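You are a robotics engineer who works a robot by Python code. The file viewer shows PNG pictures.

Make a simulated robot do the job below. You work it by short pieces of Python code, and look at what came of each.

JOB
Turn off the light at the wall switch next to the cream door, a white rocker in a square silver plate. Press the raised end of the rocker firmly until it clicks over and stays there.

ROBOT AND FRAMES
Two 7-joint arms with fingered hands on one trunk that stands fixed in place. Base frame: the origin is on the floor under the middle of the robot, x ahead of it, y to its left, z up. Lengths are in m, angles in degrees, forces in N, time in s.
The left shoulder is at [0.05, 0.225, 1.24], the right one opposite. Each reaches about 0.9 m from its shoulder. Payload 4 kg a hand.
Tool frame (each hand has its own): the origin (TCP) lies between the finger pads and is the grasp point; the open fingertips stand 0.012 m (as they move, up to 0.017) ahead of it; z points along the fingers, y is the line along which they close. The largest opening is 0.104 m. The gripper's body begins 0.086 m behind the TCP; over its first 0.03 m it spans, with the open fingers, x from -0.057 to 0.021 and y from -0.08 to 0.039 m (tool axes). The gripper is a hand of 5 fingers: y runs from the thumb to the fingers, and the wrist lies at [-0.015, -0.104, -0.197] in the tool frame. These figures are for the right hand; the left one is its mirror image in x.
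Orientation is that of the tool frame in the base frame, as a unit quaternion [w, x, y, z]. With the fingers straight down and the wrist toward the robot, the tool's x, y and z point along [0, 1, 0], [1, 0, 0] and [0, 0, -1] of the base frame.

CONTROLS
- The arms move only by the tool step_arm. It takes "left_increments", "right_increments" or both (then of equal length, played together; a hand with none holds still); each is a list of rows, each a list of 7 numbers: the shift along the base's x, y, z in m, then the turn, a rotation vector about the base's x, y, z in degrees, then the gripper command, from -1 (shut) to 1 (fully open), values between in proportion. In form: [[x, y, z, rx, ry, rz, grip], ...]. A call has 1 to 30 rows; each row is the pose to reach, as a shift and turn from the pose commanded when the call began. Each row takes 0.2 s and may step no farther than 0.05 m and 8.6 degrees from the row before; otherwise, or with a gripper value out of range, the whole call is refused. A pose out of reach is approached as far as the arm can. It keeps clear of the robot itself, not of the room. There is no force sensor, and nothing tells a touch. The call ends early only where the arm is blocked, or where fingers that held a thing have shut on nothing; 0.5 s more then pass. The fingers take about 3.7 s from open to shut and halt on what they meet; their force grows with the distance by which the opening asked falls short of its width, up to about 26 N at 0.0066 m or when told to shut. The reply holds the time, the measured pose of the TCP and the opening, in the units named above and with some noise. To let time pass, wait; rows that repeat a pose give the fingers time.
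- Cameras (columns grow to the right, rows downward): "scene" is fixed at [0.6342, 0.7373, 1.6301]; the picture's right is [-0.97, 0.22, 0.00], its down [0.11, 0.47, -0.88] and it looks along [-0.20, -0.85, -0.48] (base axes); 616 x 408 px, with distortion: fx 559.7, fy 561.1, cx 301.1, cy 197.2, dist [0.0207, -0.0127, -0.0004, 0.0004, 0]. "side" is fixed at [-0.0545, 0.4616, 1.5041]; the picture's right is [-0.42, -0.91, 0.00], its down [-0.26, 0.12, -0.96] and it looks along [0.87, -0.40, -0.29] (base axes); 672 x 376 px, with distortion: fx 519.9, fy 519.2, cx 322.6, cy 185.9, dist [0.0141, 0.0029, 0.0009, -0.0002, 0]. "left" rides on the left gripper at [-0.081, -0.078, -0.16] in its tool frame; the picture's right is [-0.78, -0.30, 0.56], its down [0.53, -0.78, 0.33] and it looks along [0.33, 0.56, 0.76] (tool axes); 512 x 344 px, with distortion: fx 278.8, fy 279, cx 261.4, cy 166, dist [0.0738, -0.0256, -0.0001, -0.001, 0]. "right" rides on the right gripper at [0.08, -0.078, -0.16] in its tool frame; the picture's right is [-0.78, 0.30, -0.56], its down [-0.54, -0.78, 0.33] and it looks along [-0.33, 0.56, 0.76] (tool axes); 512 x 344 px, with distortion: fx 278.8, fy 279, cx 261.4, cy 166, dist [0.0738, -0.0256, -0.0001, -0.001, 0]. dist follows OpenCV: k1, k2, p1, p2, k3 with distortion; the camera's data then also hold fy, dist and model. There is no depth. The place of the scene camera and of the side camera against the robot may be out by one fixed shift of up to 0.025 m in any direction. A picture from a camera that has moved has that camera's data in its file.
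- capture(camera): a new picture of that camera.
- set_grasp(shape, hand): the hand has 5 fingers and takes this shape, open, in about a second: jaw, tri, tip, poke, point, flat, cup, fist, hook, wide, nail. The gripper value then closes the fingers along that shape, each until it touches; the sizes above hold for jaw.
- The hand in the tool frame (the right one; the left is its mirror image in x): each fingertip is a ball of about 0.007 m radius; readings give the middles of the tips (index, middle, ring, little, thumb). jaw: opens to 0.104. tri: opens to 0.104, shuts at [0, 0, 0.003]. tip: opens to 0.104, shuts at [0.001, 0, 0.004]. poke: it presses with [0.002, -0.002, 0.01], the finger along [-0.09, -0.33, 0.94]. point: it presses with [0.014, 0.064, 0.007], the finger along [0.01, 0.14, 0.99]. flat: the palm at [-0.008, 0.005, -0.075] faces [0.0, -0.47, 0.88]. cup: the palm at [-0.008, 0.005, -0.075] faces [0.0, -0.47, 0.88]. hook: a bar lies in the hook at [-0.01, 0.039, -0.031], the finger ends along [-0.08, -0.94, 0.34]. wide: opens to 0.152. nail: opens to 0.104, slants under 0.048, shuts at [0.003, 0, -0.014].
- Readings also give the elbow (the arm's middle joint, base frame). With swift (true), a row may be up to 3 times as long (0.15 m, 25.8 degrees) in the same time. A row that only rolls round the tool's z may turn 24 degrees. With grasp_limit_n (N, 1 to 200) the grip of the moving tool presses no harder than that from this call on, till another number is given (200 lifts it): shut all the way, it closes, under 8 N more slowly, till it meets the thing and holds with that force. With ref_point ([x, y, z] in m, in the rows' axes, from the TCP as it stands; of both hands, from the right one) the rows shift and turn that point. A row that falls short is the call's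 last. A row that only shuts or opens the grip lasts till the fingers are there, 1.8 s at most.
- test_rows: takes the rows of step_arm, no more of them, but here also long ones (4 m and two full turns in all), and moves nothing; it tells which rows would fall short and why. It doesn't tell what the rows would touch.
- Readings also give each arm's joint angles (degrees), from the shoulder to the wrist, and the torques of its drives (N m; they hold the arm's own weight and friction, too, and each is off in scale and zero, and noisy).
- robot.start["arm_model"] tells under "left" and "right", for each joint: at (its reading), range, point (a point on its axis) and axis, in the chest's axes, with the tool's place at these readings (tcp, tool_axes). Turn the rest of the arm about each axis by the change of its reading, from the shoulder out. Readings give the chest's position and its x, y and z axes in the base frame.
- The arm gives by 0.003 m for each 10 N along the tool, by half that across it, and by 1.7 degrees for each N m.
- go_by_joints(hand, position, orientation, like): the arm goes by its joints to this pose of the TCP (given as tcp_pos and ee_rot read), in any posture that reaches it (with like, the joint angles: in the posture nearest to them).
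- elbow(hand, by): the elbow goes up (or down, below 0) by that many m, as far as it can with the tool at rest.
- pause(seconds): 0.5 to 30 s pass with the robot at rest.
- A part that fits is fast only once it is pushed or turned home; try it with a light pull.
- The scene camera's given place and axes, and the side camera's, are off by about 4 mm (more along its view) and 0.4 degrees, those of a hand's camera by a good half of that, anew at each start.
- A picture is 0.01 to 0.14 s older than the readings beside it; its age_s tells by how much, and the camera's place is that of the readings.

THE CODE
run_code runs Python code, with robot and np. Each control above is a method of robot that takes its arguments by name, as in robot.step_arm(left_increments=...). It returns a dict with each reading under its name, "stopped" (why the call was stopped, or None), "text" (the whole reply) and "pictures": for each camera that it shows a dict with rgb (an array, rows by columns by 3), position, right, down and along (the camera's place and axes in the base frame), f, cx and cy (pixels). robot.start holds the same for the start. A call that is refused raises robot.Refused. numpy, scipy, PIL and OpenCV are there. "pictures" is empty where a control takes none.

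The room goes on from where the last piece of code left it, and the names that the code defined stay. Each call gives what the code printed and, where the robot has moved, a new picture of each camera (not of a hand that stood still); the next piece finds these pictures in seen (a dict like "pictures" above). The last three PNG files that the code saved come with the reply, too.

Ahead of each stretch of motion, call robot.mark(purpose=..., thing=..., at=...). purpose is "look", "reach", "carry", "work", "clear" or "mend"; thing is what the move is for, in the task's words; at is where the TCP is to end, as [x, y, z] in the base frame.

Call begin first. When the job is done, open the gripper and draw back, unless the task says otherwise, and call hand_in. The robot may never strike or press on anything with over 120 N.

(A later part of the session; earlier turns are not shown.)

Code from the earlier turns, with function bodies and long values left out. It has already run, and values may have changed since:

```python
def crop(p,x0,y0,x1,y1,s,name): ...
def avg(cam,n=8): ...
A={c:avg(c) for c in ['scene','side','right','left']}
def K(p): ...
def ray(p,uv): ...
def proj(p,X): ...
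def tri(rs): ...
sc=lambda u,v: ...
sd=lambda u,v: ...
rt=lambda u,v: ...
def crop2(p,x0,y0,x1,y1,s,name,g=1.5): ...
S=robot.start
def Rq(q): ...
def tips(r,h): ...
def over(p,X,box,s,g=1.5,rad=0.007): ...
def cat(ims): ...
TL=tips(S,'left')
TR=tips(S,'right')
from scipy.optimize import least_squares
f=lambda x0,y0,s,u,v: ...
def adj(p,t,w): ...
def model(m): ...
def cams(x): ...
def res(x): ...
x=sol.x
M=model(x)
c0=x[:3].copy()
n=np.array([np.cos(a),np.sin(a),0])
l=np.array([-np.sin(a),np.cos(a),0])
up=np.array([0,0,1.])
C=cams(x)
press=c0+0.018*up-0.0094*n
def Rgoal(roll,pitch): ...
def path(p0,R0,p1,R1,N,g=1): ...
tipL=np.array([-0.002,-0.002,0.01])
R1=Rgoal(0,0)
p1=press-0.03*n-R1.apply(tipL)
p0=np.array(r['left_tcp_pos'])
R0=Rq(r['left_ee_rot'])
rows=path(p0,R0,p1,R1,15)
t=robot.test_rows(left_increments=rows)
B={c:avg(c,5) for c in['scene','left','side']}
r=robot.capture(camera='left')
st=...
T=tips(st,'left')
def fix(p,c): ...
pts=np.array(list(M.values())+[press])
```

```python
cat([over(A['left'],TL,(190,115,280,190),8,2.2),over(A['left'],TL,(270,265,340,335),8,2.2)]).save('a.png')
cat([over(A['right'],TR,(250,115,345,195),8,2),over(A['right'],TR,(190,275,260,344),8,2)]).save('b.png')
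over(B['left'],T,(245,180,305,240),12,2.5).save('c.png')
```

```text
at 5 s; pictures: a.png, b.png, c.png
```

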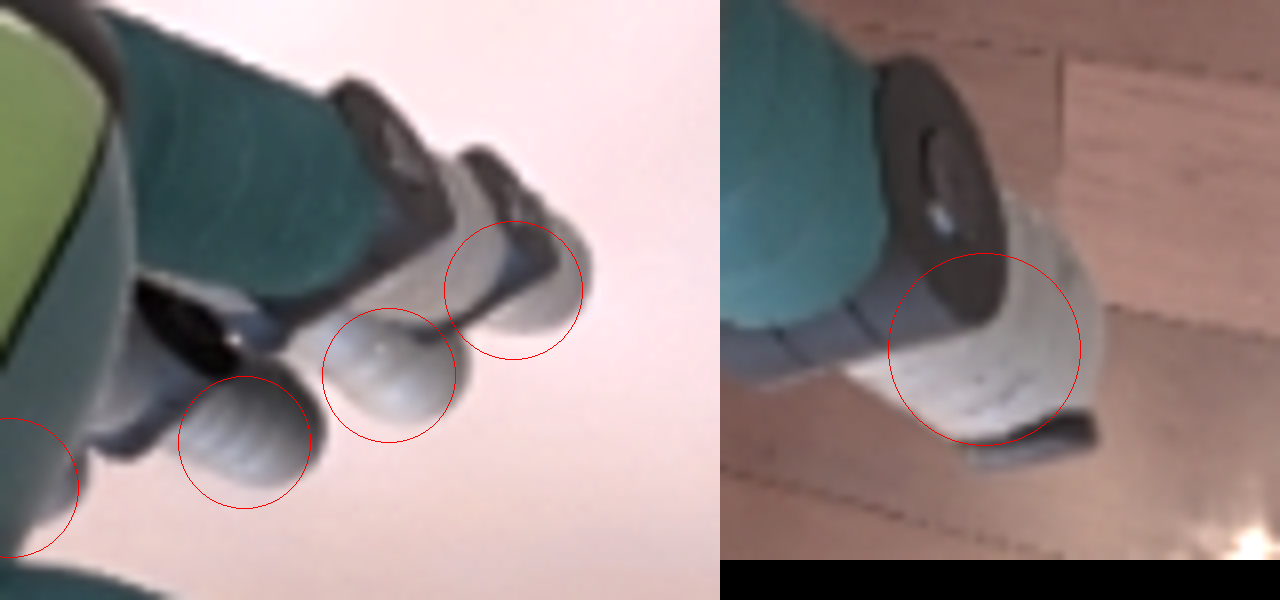

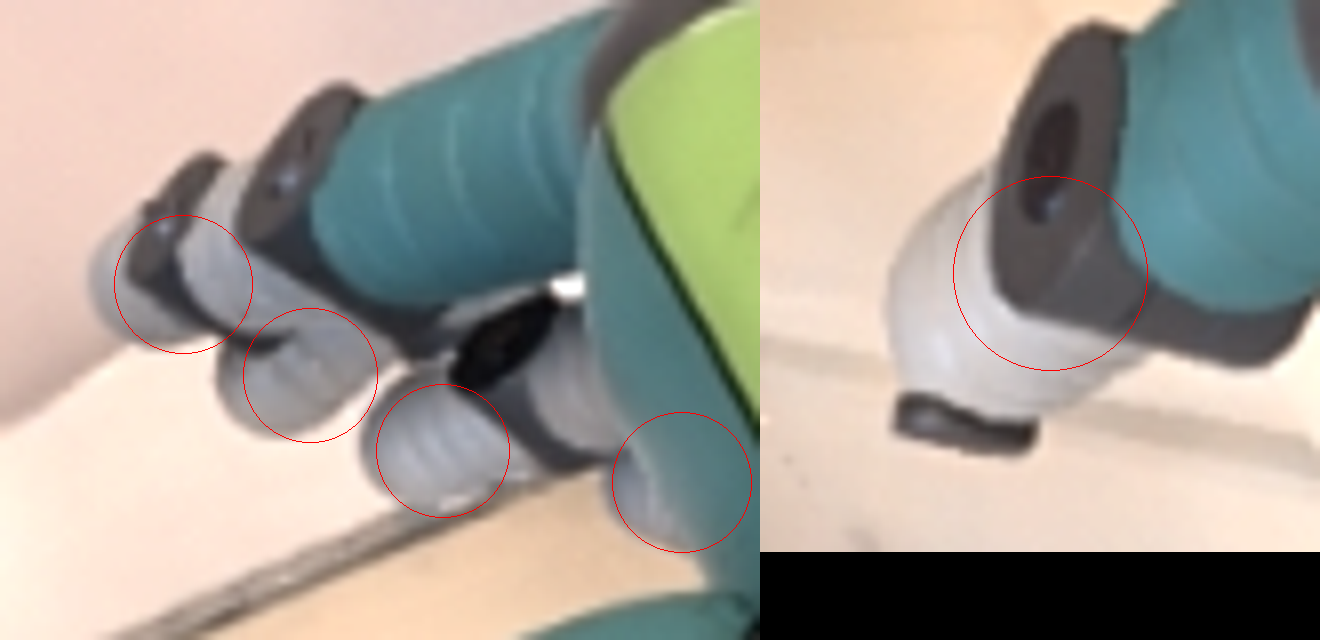

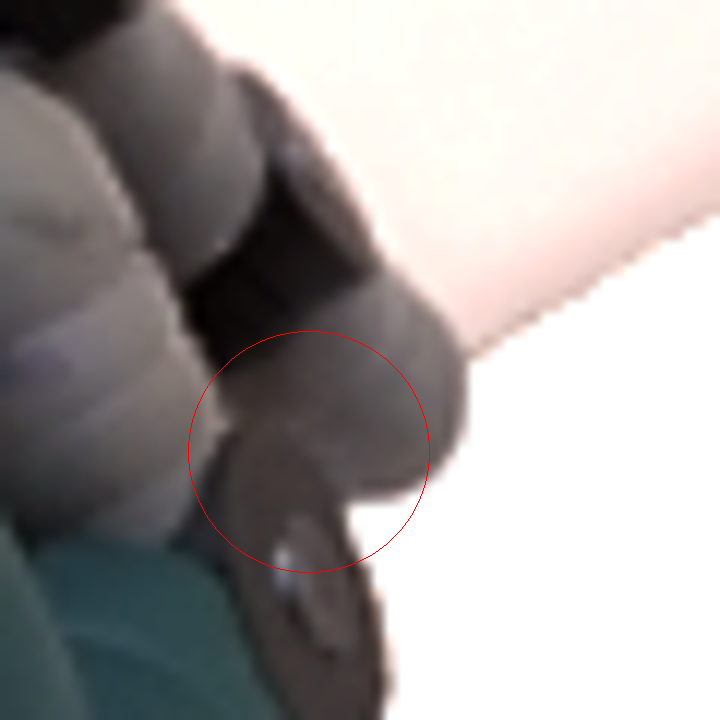

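```python
lf=lambda u,v:f(240,160,6,u,v)
obsL=dict(pTR=lf(584,119),pBL=lf(306,996),pBR=lf(927,732),rTR=lf(470,258),rBL=lf(383,819),rBR=lf(690,675),sL=lf(254,632),sR=lf(656,425))
knownLA=[(TL[0],f(190,115,8,525,268)),(TL[1],f(190,115,8,403,360)),(TL[2],f(190,115,8,261,421)),(TL[4],f(270,265,8,288,335))]
knownRA=[(TR[0],f(250,115,8,157,280)),(TR[1],f(250,115,8,280,370)),(TR[2],f(250,115,8,426,440)),(TR[4],f(190,275,8,232,300))]
Rl0=Rq(S['left_ee_rot']);Rl1=Rq(st['left_ee_rot'])
def res2(x):
    r=list(res(x[:31]));Cc=cams(x);Mm=model(x)
    LA=adj(A['left'],Rl0.apply(x[31:34]),Rl0.apply(x[34:37]));LB=adj(B['left'],Rl1.apply(x[31:34])+x[37:40],Rl1.apply(x[34:37]))
    for k,uv in obsL.items(): r+=list((proj(LB,Mm[k])[0]-uv)/0.8)
    for X,uv in knownLA: r+=list((proj(LA,X)[0]-uv)/1.5)
    for X,uv in knownRA: r+=list((proj(Cc['right'],X)[0]-uv)/1.8)
    r+=list((proj(LB,T[0])[0]-f(245,180,12,348,382))/1.5)
    r+=list((proj(Cc['scene'],T[0])[0]-f(120,250,7,513,371))/1.0)
    r+=list((proj(LA,Mm['pBL'])[0]-np.array([464,0.5]))/1.5)
    r+=list(x[31:34]/.002)+list(x[34:37]/.003)+list(x[37:40]/.0007)
    return np.array(r)
sol2=least_squares(res2,np.r_[x,np.zeros(9)],x_scale=0.01);x2=sol2.x
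print(x2,np.degrees(x2[3]));print(sol2.fun.round(1))
print((T[0]-x2[:3])@np.stack([n,l,up],1),(x2[:3]-c0)@np.stack([n,l,up],1))
```

```text
[ 0.6809  0.1926  1.1933 -0.1638  0.041   0.0215  0.0272  0.0114  0.0048  0.0309 -0.0048 -0.01   -0.0019 -0.0013  0.0014  0.001  -0.0102  0.0048
  0.0025  0.001  -0.0019 -0.001   0.0006 -0.0038  0.0016  0.0033 -0.0021 -0.0009 -0.0016 -0.0011 -0.0016  0.0017 -0.0016 -0.0016  0.0009  0.0005
 -0.0003 -0.0002  0.0007 -0.0012] -9.387641205650121
[ 0.2  0.2  0.1  0.2 -0.2  0.1  0.4  0.  -0.4  0.5  0.5 -0.5 -0.3  0.7 -0.7 -0.8  0.3  1.1  0.4  0.3 -0.8 -0.  -0.2 -0.7  0.3 -0.5 -0.1 -0.4 -0.5
  0.4  0.3 -0.2 -0.   0.  -0.1 -0.   0.7 -0.6 -0.5 -0.4  0.4  0.7 -0.6 -0.6 -0.7 -0.4  0.7  0.1  0.4 -0.1  0.6 -0.5 -0.7 -0.   0.   0.2 -0.1 -0.4
  0.6 -0.  -0.  -0.6  0.6 -0.3 -0.4 -0.1 -0.2 -0.1  0.4 -0.7 -1.1  0.4  0.5  0.2  0.   0.7  0.1  0.8 -0.4  0.6 -0.3 -0.7 -0.1 -0.4  0.5  0.3  0.3
 -0.6 -0.3 -2.   1.   0.5  0.1 -0.8  0.3  1.6 -1.  -0.4 -0.5 -0.4 -0.5 -0.4 -0.1  0.2  0.4  0.5  0.8 -0.3 -0.8 -1.2  0.  -0.1  0.2  0.4  0.2  0.4
  0.1  0.5  0.4  0.3 -0.1  0.2  0.3 -0.2 -1.8 -0.2 -0.   0.2  0.2 -0.6  0.6  0.7 -0.5 -0.2  0.6  0.4  0.8 -0.2 -0.6  0.8 -0.8 -0.8  0.3  0.2 -0.1
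 -0.3  1.1 -1.7]
[-0.0468  0.0012  0.0218] [-0.0007  0.0001  0.0013]
at 5 s; pictures: none, as the robot has not moved
```

```python
ds=[0.008,0.017,0.024,0.028,0.031,0.0335,0.0355,0.037]
rows=[list(map(float,np.r_[n*d-up*0.001*min(1,d/0.024),0,0,0,1])) for d in ds]
robot.mark(purpose="work",thing="raised end of the white rocker of the wall switch",at=[float(v) for v in p1+np.array(rows[-1][:3])])
r=robot.step_arm(left_increments=rows);print(r['text'],r['stopped'])
print((tips(r,'left')[0]-x2[:3])@np.stack([n,l,up],1))
D={c:avg(c,4) for c in['scene','left']}
crop2(D['scene'],120,255,230,385,8,'a.png');crop2(D['left'],220,140,440,344,5,'b.png')
```

```text
time_s: 7.0
left_tcp_pos: [0.6652, 0.1982, 1.2127]
left_ee_rot: [0.54, 0.54, 0.457, 0.456]
left_width: 0.0
left_shape: poke
left_fingertips: [[-0.0017, 0.0004, 0.0029], [0.0087, -0.0042, -0.0472], [0.0257, -0.0068, -0.0548], [0.0366, -0.0086, -0.0628], [-0.006, -0.0029, -0.0412]]
left_joint angles: [-66.4, 143.5, 32.3, 105.3, -44.4, -91.5, 150.5]
left_joint torques: [13.7, 3.19, 4.43, -2.1, 0.02, 0.25, -0.11]
left_elbow: [0.3198, 0.4217, 1.3396]
right_tcp_pos: [0.4604, 0.0004, 1.3867]
right_ee_rot: [0.0, 0.578, 0.816, -0.001]
right_width: 0.104
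right_shape: jaw
right_fingertips: [[0.0058, 0.0586, 0.0031], [-0.0118, 0.0592, 0.0037], [-0.0279, 0.0588, 0.0005], [-0.0429, 0.0568, -0.0194], [-0.0004, -0.059, 0.0014]]
right_joint angles: [118.6, 20.0, -64.8, 92.2, 88.1, -102.2, 55.2]
right_joint torques: [17.52, 1.18, 4.17, -0.97, -0.51, 0.3, -0.26]
right_elbow: [0.3399, -0.326, 1.4088]
left joints allow a turn about the tool's z of: [250.0, -10.0]
chest position: [-0.0011, -0.0004, 1.2392]
chest axes: [[1.0, 0.0003, 0.0009], [-0.0003, 1.0, -0.0002], [-0.0009, 0.0002, 1.0]] None
[-0.0135  0.0013  0.0198]
at 7 s; pictures: scene, left, side, a.png, b.png
```

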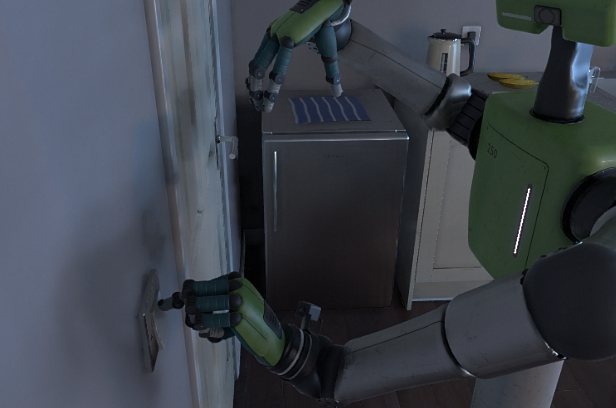

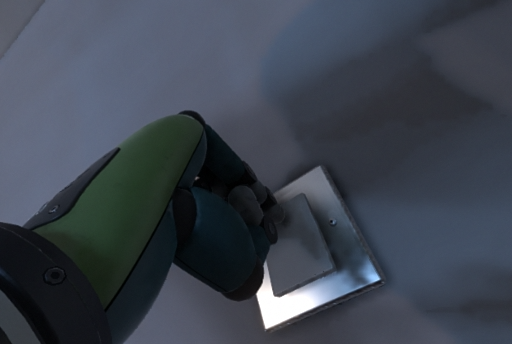

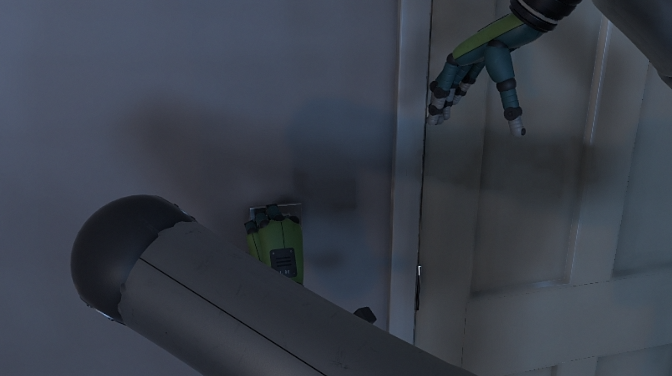

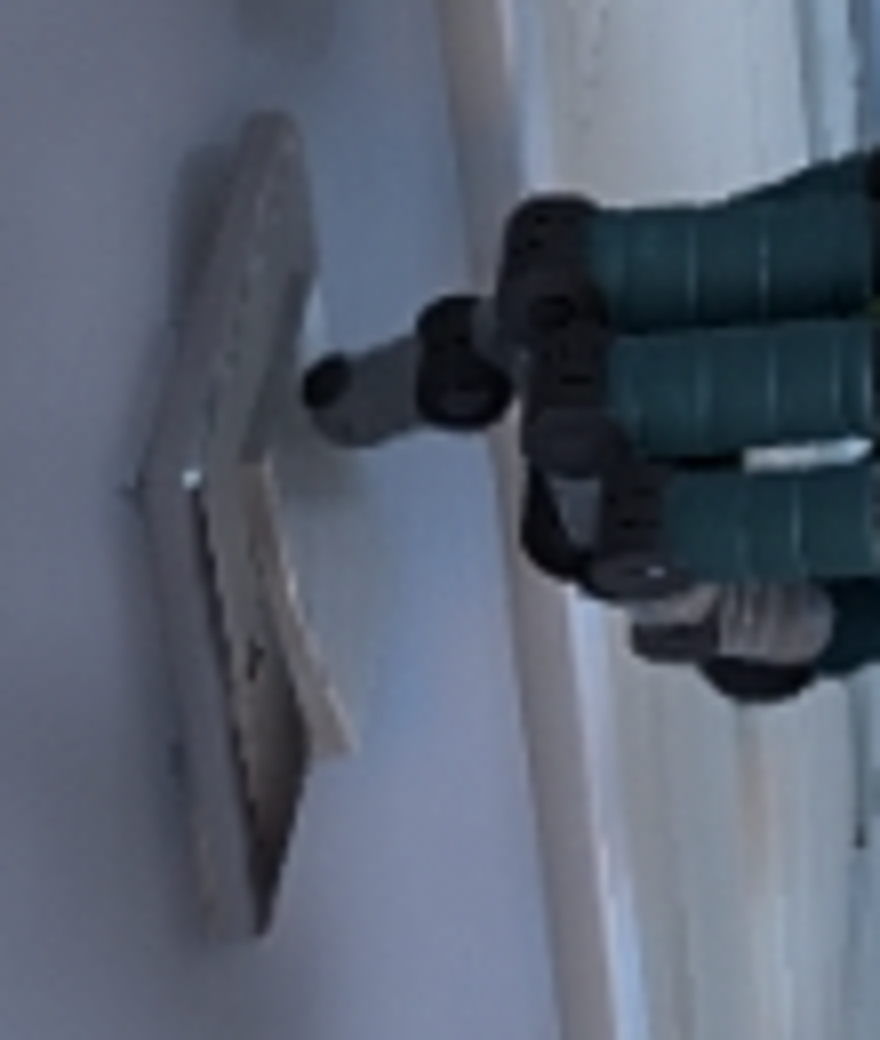

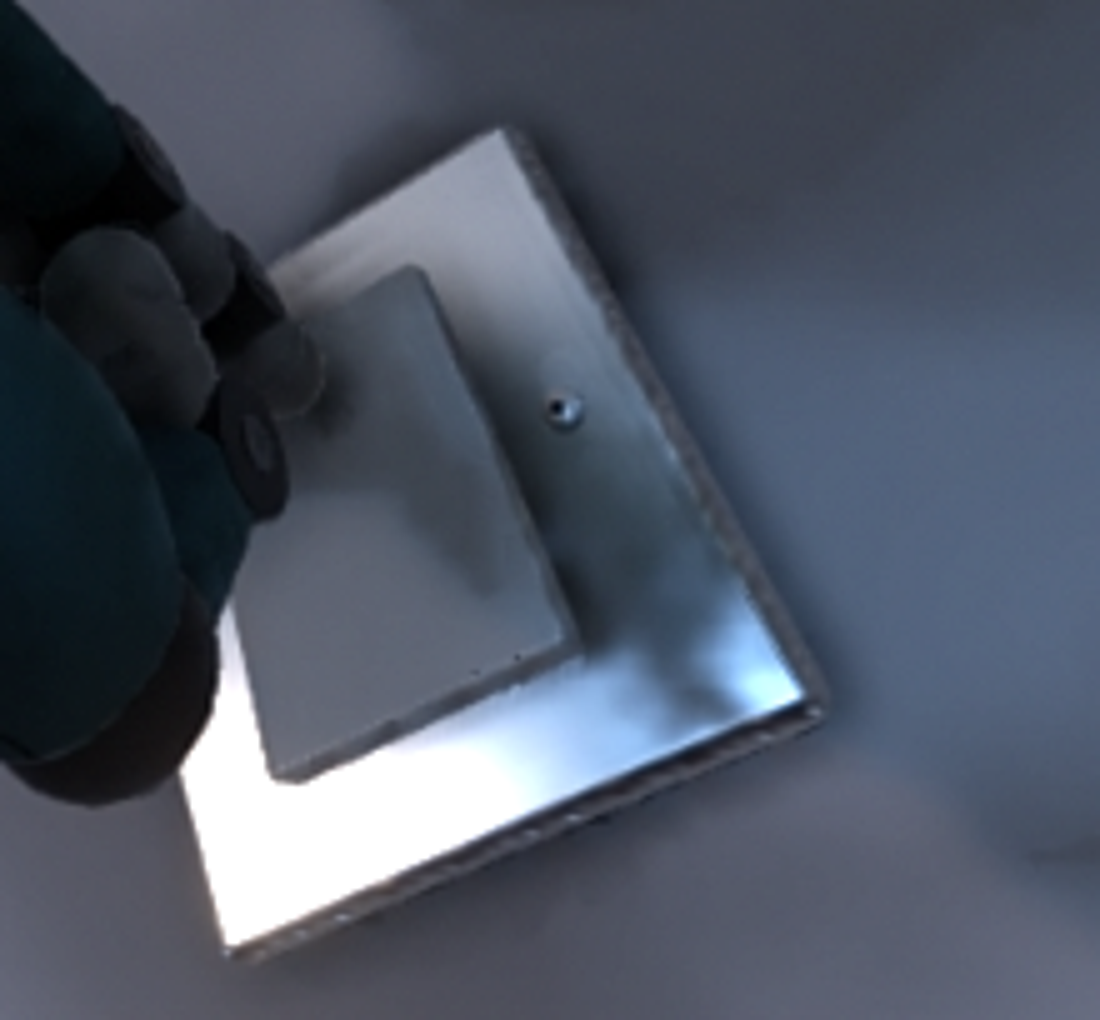

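```python
p2=p1+np.array(rows[-1][:3])
back=[list(map(float,np.r_[-n*d,0,0,0,1])) for d in (0.01,0.03,0.058,0.086,0.108,0.12)]
t=robot.test_rows(left_increments=back);print(t['text'])
if 'every row is in reach' in t['text']:
    robot.mark(purpose="clear",thing="wall switch",at=[float(v) for v in p2-n*0.12])
    r=robot.step_arm(left_increments=back);print(r['stopped'],r['left_tcp_pos'])
    if r['stopped'] is None:
        r=robot.set_grasp(shape='jaw',hand='left');print(r['text'])
    E=avg('scene',4);crop2(E,120,255,190,385,8,'a.png',2)
```

```text
every row is in reach
left fingertips at the last pose, as now bent (base frame): [[0.553, 0.215, 1.212], [0.506, 0.234, 1.208], [0.5, 0.251, 1.205], [0.495, 0.264, 1.203], [0.509, 0.218, 1.209]]
None [0.5509, 0.2176, 1.211]
time_s: 9.5
left_tcp_pos: [0.5512, 0.2177, 1.2109]
left_ee_rot: [0.54, 0.541, 0.457, 0.455]
left_width: 0.0951
left_shape: jaw
left_fingertips: [[-0.0051, 0.0562, 0.0042], [0.0113, 0.0531, 0.0037], [0.0276, 0.0507, 0.0023], [0.0431, 0.0476, -0.0142], [0.0007, -0.0578, 0.0025]]
left_joint angles: [-60.9, 131.4, 25.7, 127.4, -54.2, -98.6, 140.0]
left_joint torques: [11.81, 3.76, 4.24, 0.96, -0.71, -0.82, -0.07]
left_elbow: [0.2722, 0.4823, 1.3426]
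right_tcp_pos: [0.4617, -0.0001, 1.3857]
right_ee_rot: [0.0, 0.579, 0.815, -0.001]
right_width: 0.104
right_shape: jaw
right_fingertips: [[0.0058, 0.0586, 0.0031], [-0.0118, 0.0592, 0.0037], [-0.0279, 0.0588, 0.0005], [-0.0429, 0.0568, -0.0194], [-0.0004, -0.059, 0.0014]]
right_joint angles: [118.6, 20.0, -64.8, 92.2, 88.1, -102.2, 55.2]
right_joint torques: [17.71, 0.68, 4.67, -0.45, -0.44, 0.3, -0.28]
right_elbow: [0.3369, -0.3285, 1.4094]
chest position: [-0.0001, -0.0, 1.2395]
chest axes: [[1.0, 0.0, 0.0], [0.0, 1.0, 0.0], [0.0, 0.0, 1.0]]
at 10 s; pictures: scene, left, side, a.png
```

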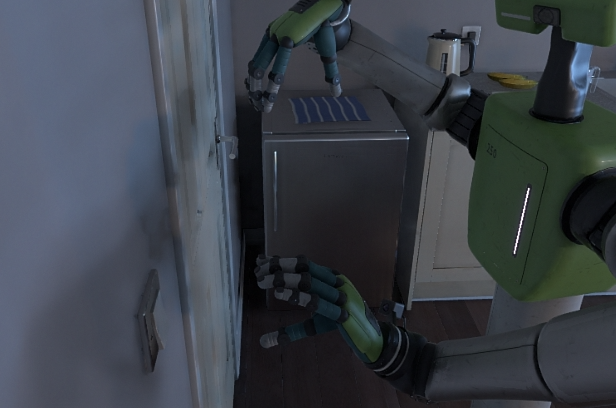

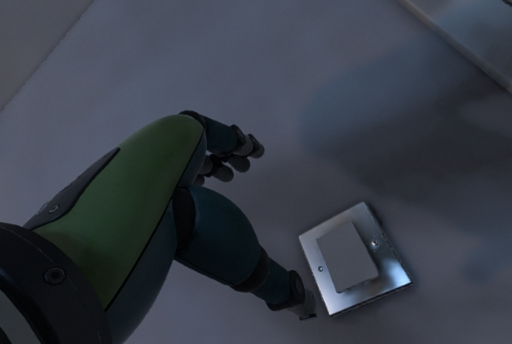

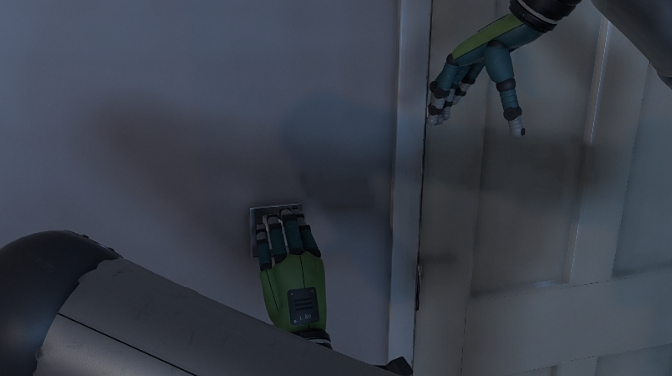

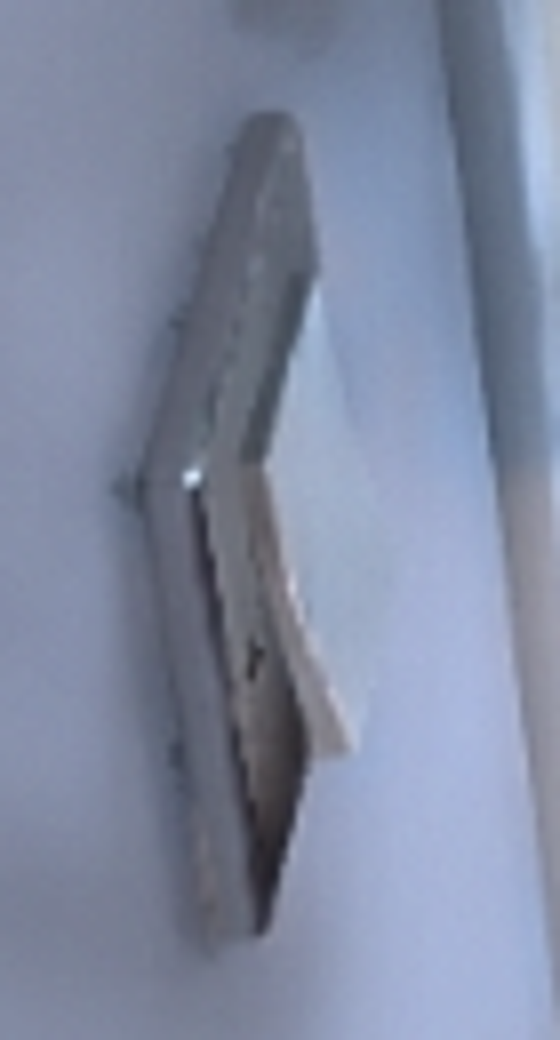

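Request:
hand_in()

```text
Handed in.
```

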